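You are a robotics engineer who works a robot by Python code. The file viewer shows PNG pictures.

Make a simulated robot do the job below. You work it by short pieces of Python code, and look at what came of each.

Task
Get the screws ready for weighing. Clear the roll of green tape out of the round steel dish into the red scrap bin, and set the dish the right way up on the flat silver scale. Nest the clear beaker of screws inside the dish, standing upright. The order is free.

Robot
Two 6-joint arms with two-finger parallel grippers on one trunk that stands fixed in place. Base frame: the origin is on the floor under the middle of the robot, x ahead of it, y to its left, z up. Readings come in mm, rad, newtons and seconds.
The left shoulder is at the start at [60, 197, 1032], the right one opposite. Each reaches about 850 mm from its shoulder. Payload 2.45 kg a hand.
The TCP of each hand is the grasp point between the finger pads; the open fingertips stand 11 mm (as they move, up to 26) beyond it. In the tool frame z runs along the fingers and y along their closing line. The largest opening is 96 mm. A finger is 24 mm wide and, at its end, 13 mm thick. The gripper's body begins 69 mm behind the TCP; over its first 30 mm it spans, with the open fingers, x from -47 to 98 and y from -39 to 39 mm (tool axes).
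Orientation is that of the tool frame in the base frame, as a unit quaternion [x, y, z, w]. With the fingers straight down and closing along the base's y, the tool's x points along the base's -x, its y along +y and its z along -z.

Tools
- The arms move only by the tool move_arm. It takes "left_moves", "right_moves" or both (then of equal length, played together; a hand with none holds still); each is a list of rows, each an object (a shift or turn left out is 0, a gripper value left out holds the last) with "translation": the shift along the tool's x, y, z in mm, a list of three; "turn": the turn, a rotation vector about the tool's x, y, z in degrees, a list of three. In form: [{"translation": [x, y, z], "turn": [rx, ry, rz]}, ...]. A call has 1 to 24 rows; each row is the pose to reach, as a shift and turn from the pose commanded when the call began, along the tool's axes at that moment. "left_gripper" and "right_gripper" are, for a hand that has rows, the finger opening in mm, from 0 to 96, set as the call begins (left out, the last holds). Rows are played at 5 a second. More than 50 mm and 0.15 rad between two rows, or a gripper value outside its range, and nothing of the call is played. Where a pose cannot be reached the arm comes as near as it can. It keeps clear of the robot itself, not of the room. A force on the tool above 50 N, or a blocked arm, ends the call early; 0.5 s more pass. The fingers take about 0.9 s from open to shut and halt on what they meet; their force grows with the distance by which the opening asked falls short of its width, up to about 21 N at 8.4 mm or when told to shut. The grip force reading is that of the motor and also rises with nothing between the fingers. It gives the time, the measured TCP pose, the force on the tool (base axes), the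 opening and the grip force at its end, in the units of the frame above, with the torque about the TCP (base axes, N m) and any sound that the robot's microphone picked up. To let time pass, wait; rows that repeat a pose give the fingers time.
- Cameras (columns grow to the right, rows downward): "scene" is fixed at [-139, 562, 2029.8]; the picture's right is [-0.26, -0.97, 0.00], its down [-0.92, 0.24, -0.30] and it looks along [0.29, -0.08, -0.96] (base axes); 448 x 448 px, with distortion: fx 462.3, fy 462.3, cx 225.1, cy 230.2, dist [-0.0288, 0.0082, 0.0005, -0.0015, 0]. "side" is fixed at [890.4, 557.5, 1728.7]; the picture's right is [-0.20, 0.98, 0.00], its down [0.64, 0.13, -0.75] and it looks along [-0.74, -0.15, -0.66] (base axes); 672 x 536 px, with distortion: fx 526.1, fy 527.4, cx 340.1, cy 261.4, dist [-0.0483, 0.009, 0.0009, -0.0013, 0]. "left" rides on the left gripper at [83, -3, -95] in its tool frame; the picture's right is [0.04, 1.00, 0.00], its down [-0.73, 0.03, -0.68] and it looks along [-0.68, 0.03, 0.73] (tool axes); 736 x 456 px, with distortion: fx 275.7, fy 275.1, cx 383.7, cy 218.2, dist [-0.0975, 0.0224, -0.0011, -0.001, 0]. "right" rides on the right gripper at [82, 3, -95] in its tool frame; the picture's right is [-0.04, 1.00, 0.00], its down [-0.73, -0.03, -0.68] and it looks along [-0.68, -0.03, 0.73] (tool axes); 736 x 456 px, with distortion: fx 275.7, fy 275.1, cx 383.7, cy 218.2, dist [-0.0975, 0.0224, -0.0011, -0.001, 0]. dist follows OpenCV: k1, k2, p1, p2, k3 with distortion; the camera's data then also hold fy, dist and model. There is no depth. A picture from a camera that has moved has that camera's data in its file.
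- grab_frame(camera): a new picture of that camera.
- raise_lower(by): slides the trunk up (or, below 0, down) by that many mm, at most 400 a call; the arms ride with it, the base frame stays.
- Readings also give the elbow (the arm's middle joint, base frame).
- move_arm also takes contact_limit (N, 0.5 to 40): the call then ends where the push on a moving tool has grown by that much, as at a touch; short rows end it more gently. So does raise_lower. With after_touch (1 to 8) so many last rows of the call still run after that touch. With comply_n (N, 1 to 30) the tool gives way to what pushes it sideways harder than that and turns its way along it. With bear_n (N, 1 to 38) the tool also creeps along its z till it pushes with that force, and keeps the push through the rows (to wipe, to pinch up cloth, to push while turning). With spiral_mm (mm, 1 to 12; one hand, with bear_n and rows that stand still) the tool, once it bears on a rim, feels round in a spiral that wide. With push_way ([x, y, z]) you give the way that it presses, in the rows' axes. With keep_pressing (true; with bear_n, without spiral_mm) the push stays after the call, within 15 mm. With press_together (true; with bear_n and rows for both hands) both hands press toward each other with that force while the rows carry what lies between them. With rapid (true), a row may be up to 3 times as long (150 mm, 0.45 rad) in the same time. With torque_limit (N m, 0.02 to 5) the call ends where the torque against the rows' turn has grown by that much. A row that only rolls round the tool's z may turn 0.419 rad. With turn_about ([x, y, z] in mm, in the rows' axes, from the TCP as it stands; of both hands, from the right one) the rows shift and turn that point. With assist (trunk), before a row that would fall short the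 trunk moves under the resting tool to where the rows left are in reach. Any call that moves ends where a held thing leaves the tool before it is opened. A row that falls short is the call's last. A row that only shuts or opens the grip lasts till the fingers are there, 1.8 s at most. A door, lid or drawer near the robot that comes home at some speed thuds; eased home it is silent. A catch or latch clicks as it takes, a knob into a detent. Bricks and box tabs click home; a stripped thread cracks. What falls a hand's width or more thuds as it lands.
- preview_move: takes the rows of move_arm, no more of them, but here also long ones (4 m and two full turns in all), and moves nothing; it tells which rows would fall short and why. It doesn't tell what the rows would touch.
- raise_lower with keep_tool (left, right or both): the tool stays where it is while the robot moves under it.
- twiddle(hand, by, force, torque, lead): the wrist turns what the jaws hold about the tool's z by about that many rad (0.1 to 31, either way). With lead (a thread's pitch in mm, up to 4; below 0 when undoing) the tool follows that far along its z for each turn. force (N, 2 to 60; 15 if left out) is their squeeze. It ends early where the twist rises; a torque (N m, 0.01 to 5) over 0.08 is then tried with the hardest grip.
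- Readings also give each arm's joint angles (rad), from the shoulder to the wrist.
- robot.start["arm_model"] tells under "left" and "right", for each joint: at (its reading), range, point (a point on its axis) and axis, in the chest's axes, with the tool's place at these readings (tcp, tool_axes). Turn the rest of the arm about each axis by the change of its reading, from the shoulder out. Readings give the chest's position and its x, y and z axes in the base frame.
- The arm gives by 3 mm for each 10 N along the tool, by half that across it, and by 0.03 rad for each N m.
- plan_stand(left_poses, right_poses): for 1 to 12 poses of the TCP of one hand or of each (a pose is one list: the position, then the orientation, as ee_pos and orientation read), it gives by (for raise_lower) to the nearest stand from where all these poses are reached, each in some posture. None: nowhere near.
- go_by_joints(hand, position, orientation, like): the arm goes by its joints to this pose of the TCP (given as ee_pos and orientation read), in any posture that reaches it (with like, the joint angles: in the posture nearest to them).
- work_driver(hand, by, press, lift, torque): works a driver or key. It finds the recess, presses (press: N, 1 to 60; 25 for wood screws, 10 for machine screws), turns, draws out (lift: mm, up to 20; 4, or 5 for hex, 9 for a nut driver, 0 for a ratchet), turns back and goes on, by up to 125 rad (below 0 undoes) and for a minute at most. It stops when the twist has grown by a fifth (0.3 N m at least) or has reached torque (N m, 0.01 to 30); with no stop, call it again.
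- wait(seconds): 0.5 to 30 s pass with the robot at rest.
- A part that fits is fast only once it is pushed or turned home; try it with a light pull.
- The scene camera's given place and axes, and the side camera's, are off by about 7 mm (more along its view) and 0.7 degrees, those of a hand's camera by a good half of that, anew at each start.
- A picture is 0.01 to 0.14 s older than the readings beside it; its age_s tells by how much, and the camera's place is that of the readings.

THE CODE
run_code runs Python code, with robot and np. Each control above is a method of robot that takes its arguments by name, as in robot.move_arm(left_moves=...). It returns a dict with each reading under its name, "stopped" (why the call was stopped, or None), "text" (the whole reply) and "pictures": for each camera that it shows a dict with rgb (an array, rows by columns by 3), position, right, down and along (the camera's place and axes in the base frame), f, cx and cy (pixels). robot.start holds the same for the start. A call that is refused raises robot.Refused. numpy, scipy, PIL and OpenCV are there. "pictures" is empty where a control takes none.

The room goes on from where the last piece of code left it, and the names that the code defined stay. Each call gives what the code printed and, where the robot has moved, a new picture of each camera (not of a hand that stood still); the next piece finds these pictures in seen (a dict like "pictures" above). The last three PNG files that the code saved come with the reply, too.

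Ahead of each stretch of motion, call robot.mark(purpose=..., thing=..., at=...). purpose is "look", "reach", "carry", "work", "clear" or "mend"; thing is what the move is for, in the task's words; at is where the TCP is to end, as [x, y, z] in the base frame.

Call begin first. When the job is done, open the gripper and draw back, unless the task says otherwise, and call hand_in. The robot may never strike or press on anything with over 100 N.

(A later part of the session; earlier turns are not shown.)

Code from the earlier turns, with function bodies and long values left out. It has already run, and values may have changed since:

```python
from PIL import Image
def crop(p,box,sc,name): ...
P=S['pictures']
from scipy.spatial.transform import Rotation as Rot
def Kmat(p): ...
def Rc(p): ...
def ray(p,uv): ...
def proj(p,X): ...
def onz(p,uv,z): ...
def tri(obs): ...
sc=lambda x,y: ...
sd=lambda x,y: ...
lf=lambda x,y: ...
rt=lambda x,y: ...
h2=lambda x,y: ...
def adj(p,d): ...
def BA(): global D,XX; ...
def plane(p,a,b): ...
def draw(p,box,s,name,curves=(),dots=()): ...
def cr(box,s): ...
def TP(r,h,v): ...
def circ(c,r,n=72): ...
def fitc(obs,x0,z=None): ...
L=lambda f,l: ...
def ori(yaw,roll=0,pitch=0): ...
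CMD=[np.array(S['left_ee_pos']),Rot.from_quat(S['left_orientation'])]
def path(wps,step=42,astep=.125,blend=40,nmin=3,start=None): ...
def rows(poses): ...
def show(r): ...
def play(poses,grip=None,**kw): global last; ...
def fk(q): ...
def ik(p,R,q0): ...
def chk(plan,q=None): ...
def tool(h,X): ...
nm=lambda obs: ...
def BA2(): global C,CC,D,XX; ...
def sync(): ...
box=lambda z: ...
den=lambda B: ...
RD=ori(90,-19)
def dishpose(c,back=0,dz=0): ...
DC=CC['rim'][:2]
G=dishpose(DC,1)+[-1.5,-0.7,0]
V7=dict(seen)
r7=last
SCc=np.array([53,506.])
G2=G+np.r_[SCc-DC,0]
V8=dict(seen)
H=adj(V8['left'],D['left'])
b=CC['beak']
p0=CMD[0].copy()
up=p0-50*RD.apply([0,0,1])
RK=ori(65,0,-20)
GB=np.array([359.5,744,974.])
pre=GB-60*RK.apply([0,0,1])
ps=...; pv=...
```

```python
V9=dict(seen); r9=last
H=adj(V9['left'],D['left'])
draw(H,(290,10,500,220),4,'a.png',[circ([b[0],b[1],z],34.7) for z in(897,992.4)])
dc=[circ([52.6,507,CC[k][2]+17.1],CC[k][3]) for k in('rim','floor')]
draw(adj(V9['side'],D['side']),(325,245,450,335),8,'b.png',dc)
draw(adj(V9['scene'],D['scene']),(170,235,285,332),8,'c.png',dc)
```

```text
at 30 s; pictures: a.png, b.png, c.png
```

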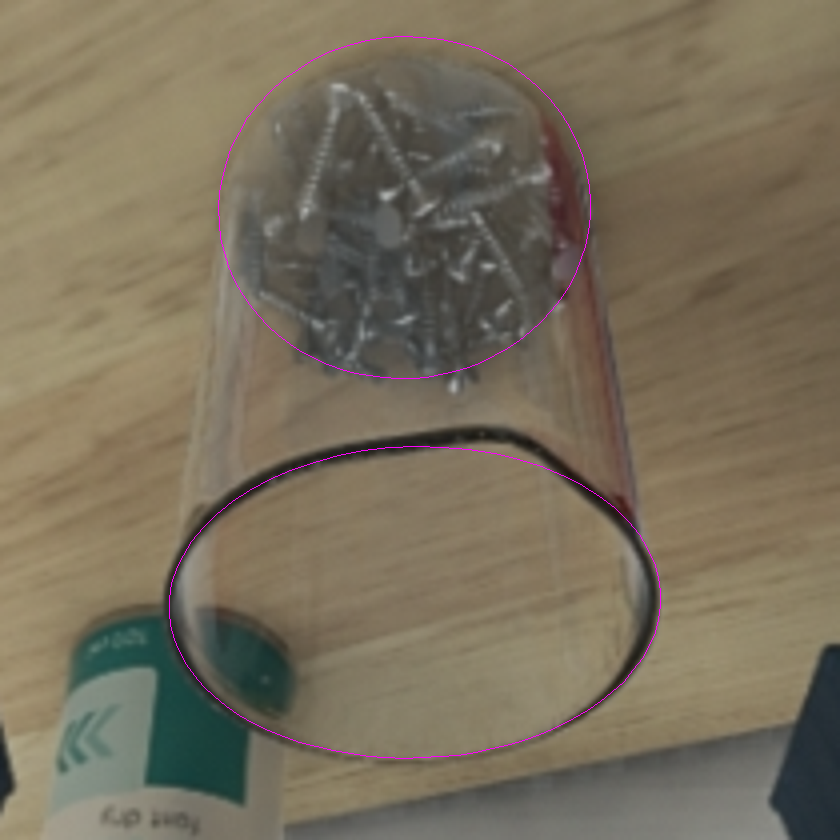

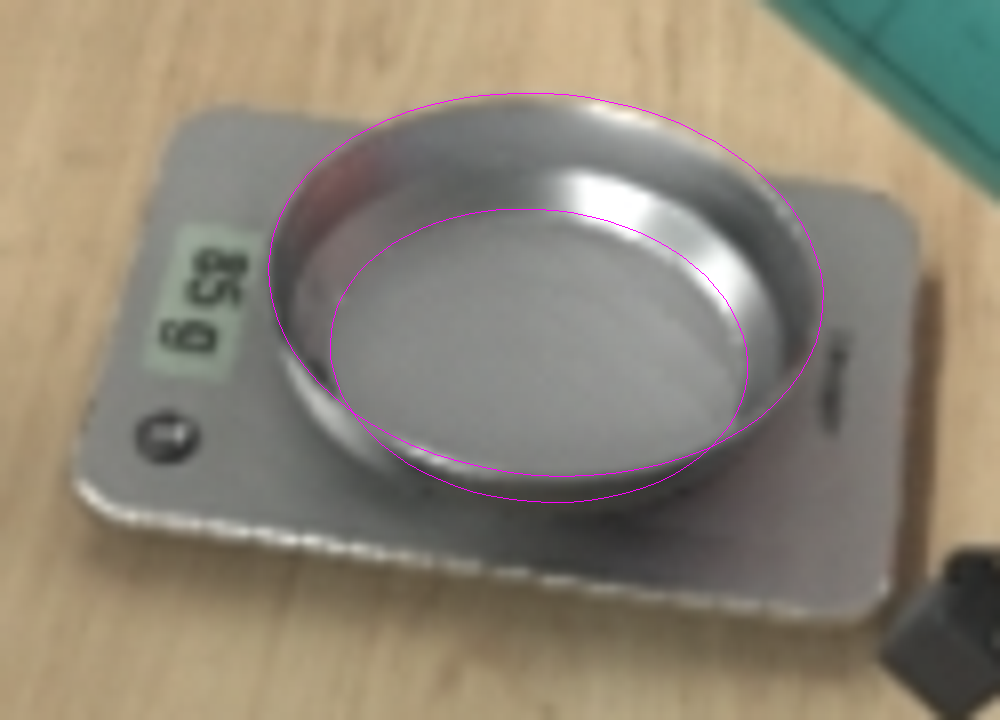

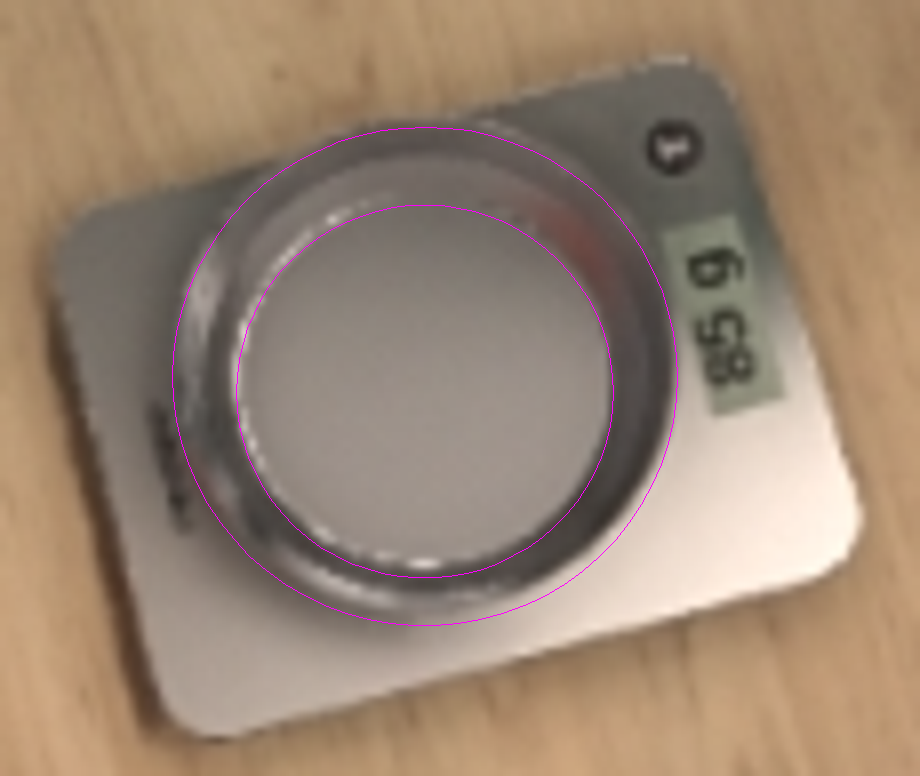

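```python
GB=GB+RK.apply([0,1,0])
play(path([(GB,RK)],step=22))
if not last['stopped'] and np.linalg.norm(last['left_contact_force'])<4:
    play([tuple(CMD)],60)
```

```text
stopped None t 31.8
  left_ee_pos [358.1, 744.7, 973.1]
  left_orientation [-0.531, 0.83, 0.093, 0.143]
  left_contact_force [-0.4, -0.6, 0.6]
  left_ft_torque [-0.02, -0.01, -0.01]
  left_finger_gap 95.9
  left_grip_force 0.1
  left_joint angles [0.977, 0.508, 0.0, 1.08, -0.288, 0.929, 0.234]
  left_elbow [168.8, 442.5, 1233.2]
  chest position [0.6, 0.4, 1030.6]
["left joints allow a turn about the tool's z of: [3.142, -2.793]"]
cmd [358.6 744.4 974. ]
stopped None t 32.5
  left_ee_pos [360.0, 744.4, 974.5]
  left_orientation [-0.531, 0.83, 0.093, 0.143]
  left_contact_force [0.9, 0.3, 0.7]
  left_ft_torque [0.0, 0.03, 0.0]
  left_finger_gap 67.4
  left_grip_force 15.9
  left_joint angles [0.977, 0.508, 0.0, 1.077, -0.288, 0.932, 0.232]
  left_elbow [169.0, 442.4, 1234.3]
  chest position [0.7, 0.3, 1030.6]
["left joints allow a turn about the tool's z of: [3.142, -2.793]"]
cmd [358.6 744.4 974. ]
at 33 s; pictures: scene, left, side
```

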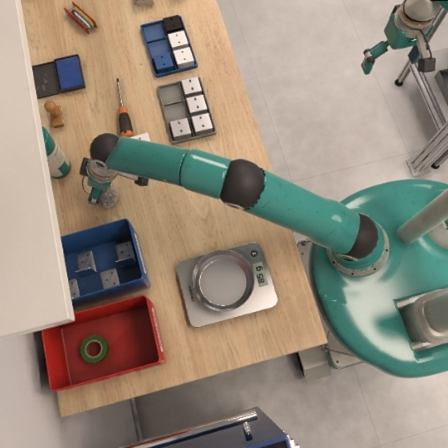

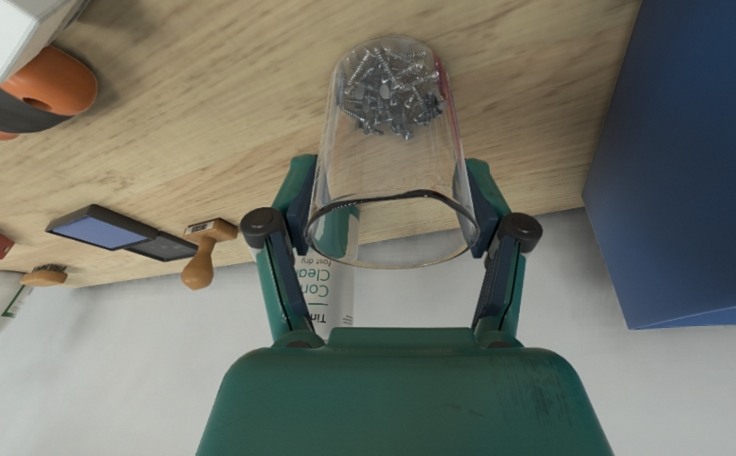

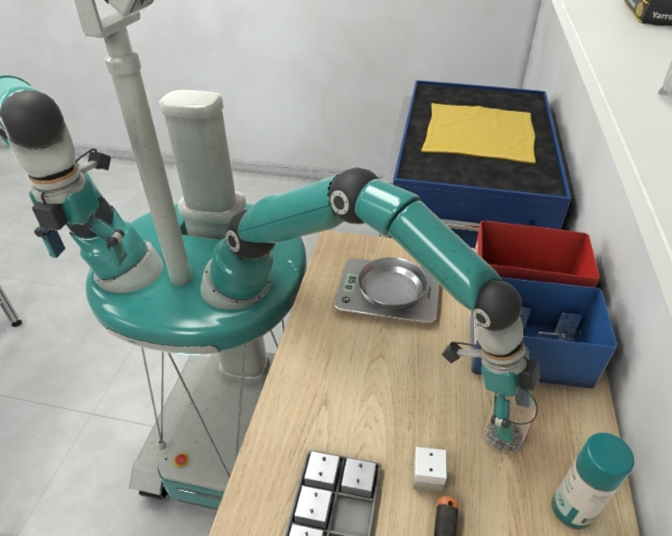

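```python
V10=dict(seen); r10=last
RE=ori(82,0,-20); E=np.array([53.5,507,992.5])
ps=path([(GB+[-2,-6,58],RK),([315,585,1054],ori(69,0,-20)),([160,520,1056],ori(77,0,-20)),(E+[0,0,60],RE),(E+[0,0,16],RE)],step=32,blend=28)
pv=robot.preview_move(left_moves=rows(ps)); print(len(ps),pv['text'])
if 'fall short:' not in pv['text']:
    robot.mark(purpose='carry',thing='clear beaker of screws',at=E.round().tolist())
    play(ps,56)
```

```text
20 every row is in reach
stopped None t 36.9
  left_ee_pos [53.2, 506.3, 1010.1]
  left_orientation [-0.645, 0.745, 0.114, 0.128]
  left_contact_force [-0.2, 0.3, -2.3]
  left_ft_torque [0.01, 0.02, 0.06]
  left_finger_gap 67.4
  left_grip_force 20.9
  left_joint angles [1.674, -0.485, 0.0, 2.379, 0.202, 0.569, -0.387]
  left_elbow [74.0, 187.3, 1367.6]
  chest position [0.5, 0.5, 1030.6]
["left joints allow a turn about the tool's z of: [2.618, -3.316]"]
cmd [  53.5  507.  1008.5]
at 37 s; pictures: scene, left, side
```

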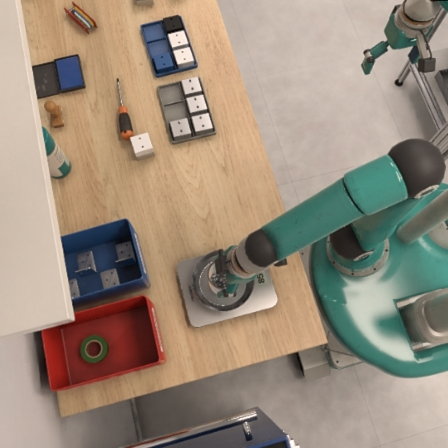

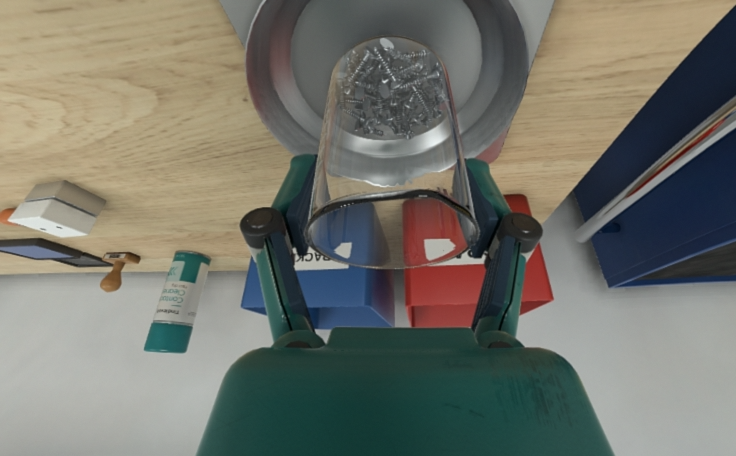

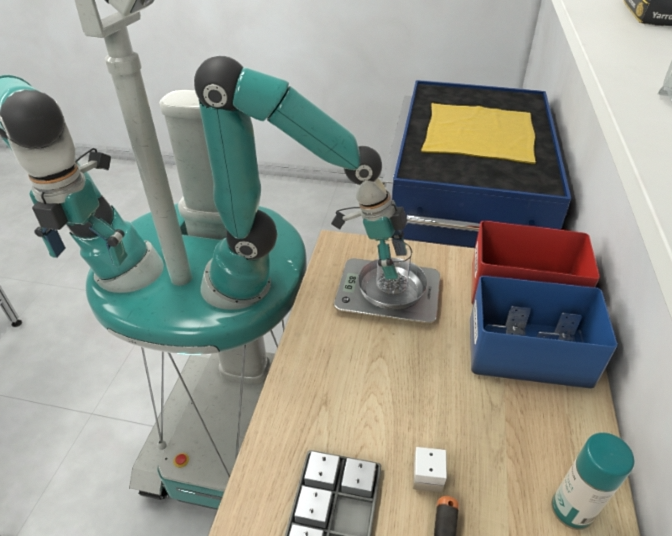

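```python
play([(E+[0,0,z],RE) for z in(11,6,2,-1,-4,-7)],contact_limit=3)
```

```text
stopped stopped in row 5 (left hand): the force on the tool changed by as much as was asked; the commanded pose now lies on the row's line, as far along as the tool got t 38.6
  left_ee_pos [54.2, 506.4, 996.9]
  left_orientation [-0.645, 0.745, 0.114, 0.128]
  left_contact_force [-0.1, -0.3, -1.4]
  left_ft_torque [0.02, 0.04, -0.04]
  left_finger_gap 67.4
  left_grip_force 20.9
  left_joint angles [1.665, -0.461, 0.0, 2.407, 0.211, 0.518, -0.394]
  left_elbow [69.3, 196.7, 1370.4]
  chest position [0.4, 0.3, 1030.5]
["left joints allow a turn about the tool's z of: [2.618, -3.316]", "stopped in row 5 (left hand): the force on the tool changed by as much as was asked; the commanded pose now lies on the row's line, as far along as the tool got"]
cmd [ 54.2 506.4 996.9]
at 39 s; pictures: scene, left, side
```

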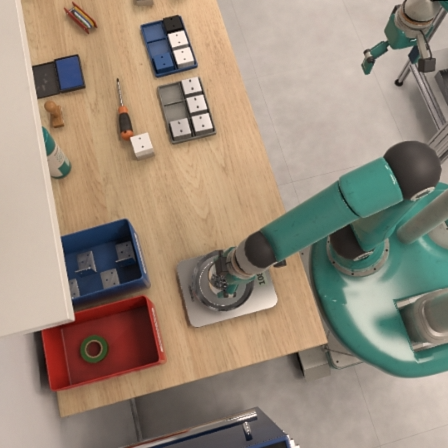

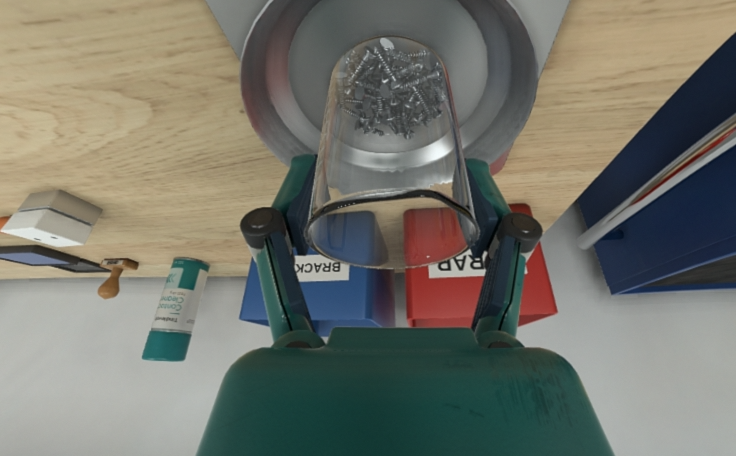

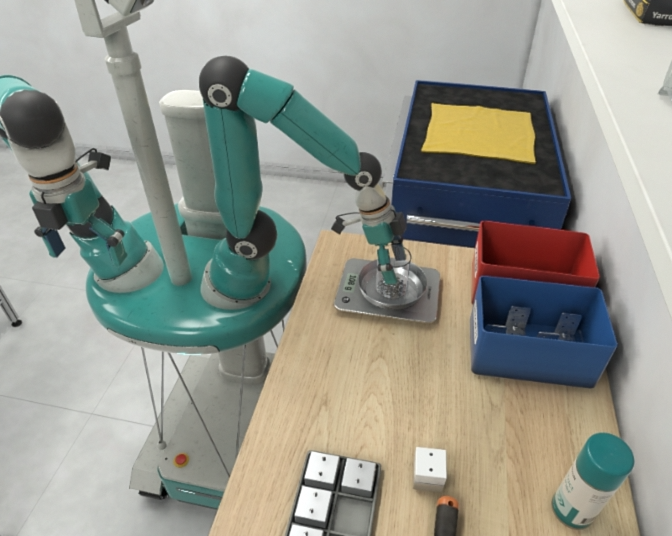

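```python
p0=CMD[0].copy(); end=p0+[0,-8,135]
robot.mark(purpose='clear',thing='clear beaker of screws',at=end.round().tolist())
play([(p0+[0,0,-0.8],CMD[1])],96)
ps=path([(end,RE)],step=36)
pv=robot.preview_move(left_moves=rows(ps)); print(len(ps),pv['text'])
if 'fall short:' not in pv['text'] and last['left_finger_gap']>85: play(ps)
```

```text
stopped None t 39.4
  left_ee_pos [54.2, 506.1, 995.5]
  left_orientation [-0.645, 0.745, 0.115, 0.128]
  left_contact_force [0.6, -1.0, 0.9]
  left_ft_torque [0.0, 0.0, -0.02]
  left_finger_gap 96.2
  left_grip_force 0.1
  left_joint angles [1.667, -0.457, 0.0, 2.409, 0.215, 0.511, -0.4]
  left_elbow [71.5, 196.6, 1366.2]
  chest position [0.5, 0.3, 1030.6]
["left joints allow a turn about the tool's z of: [2.618, -3.316]"]
cmd [ 54.2 506.4 996.1]
7 every row is in reach
stopped None t 41.2
  left_ee_pos [54.6, 497.4, 1132.2]
  left_orientation [-0.647, 0.742, 0.116, 0.132]
  left_contact_force [-0.2, 0.3, 0.1]
  left_ft_torque [-0.01, -0.04, 0.0]
  left_finger_gap 96.2
  left_grip_force 0.0
  left_joint angles [1.726, -0.637, 0.0, 2.061, 0.171, 1.037, -0.337]
  left_elbow [80.6, 138.5, 1362.9]
  chest position [0.4, 0.4, 1030.6]
["left joints allow a turn about the tool's z of: [2.618, -3.316]"]
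cmd [  54.2  498.4 1131.9]
at 41 s; pictures: scene, left, side
```

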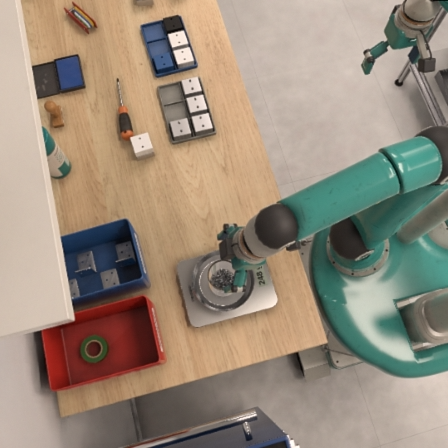

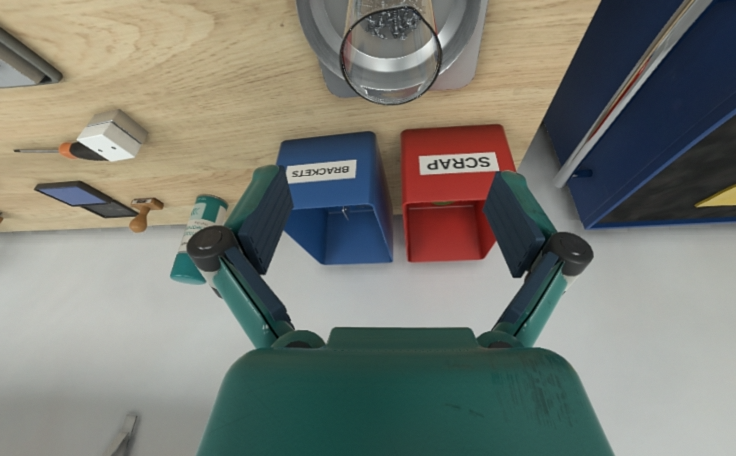

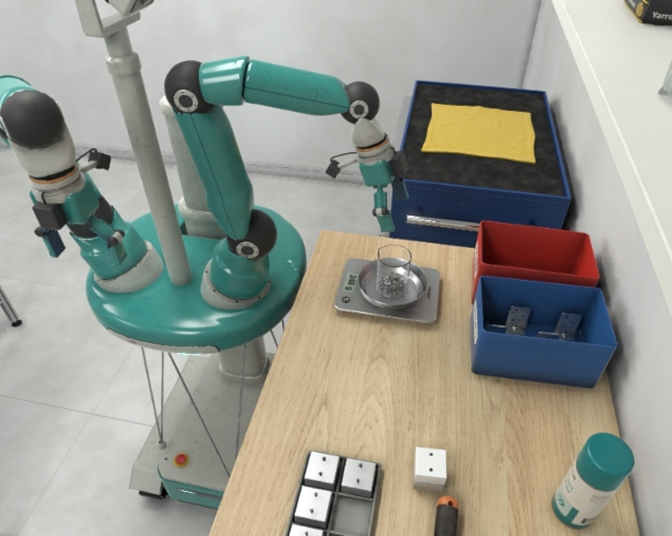

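```python
draw(adj(seen['side'],D['side']),(325,215,450,335),8,'a.png',[circ([54,507,z],34.5) for z in(917,1012)])
for n_,f in(('side','b.png'),('scene','c.png')):
    d=np.abs(seen[n_]['rgb'].astype(int)-P[n_]['rgb'].astype(int)); Image.fromarray(np.clip(d*3,0,255).astype(np.uint8)).save(f)
```

```text
at 41 s; pictures: a.png, b.png, c.png
```

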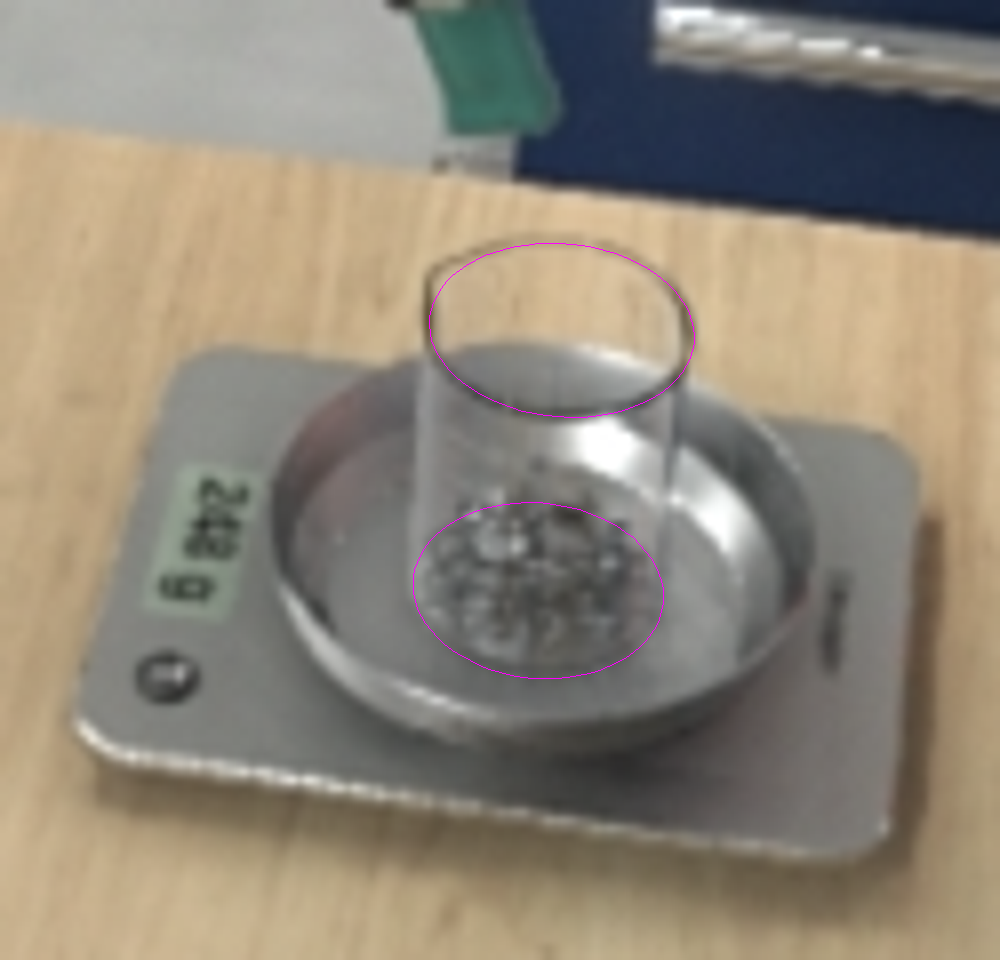

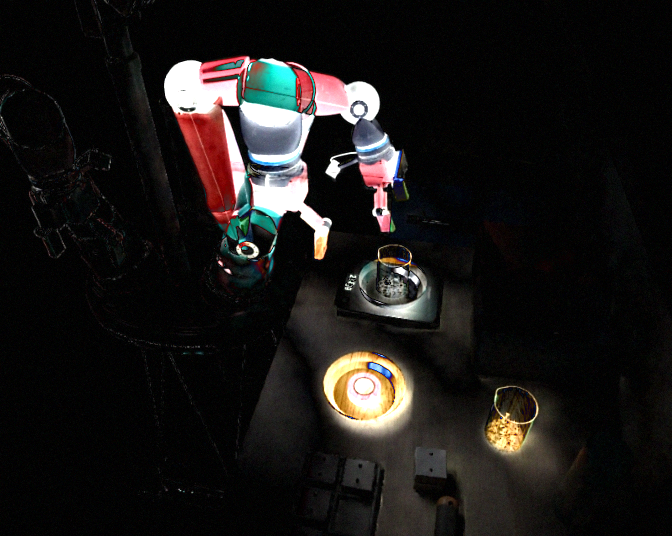

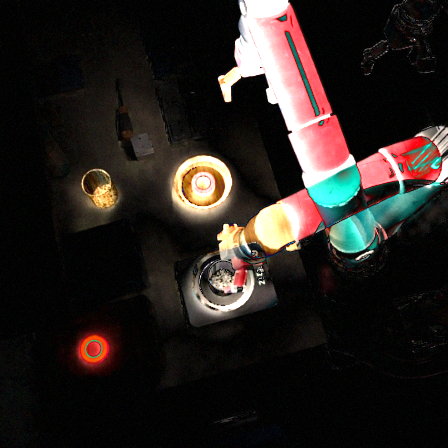

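Request:
hand_in()

```text
Handed in.
```

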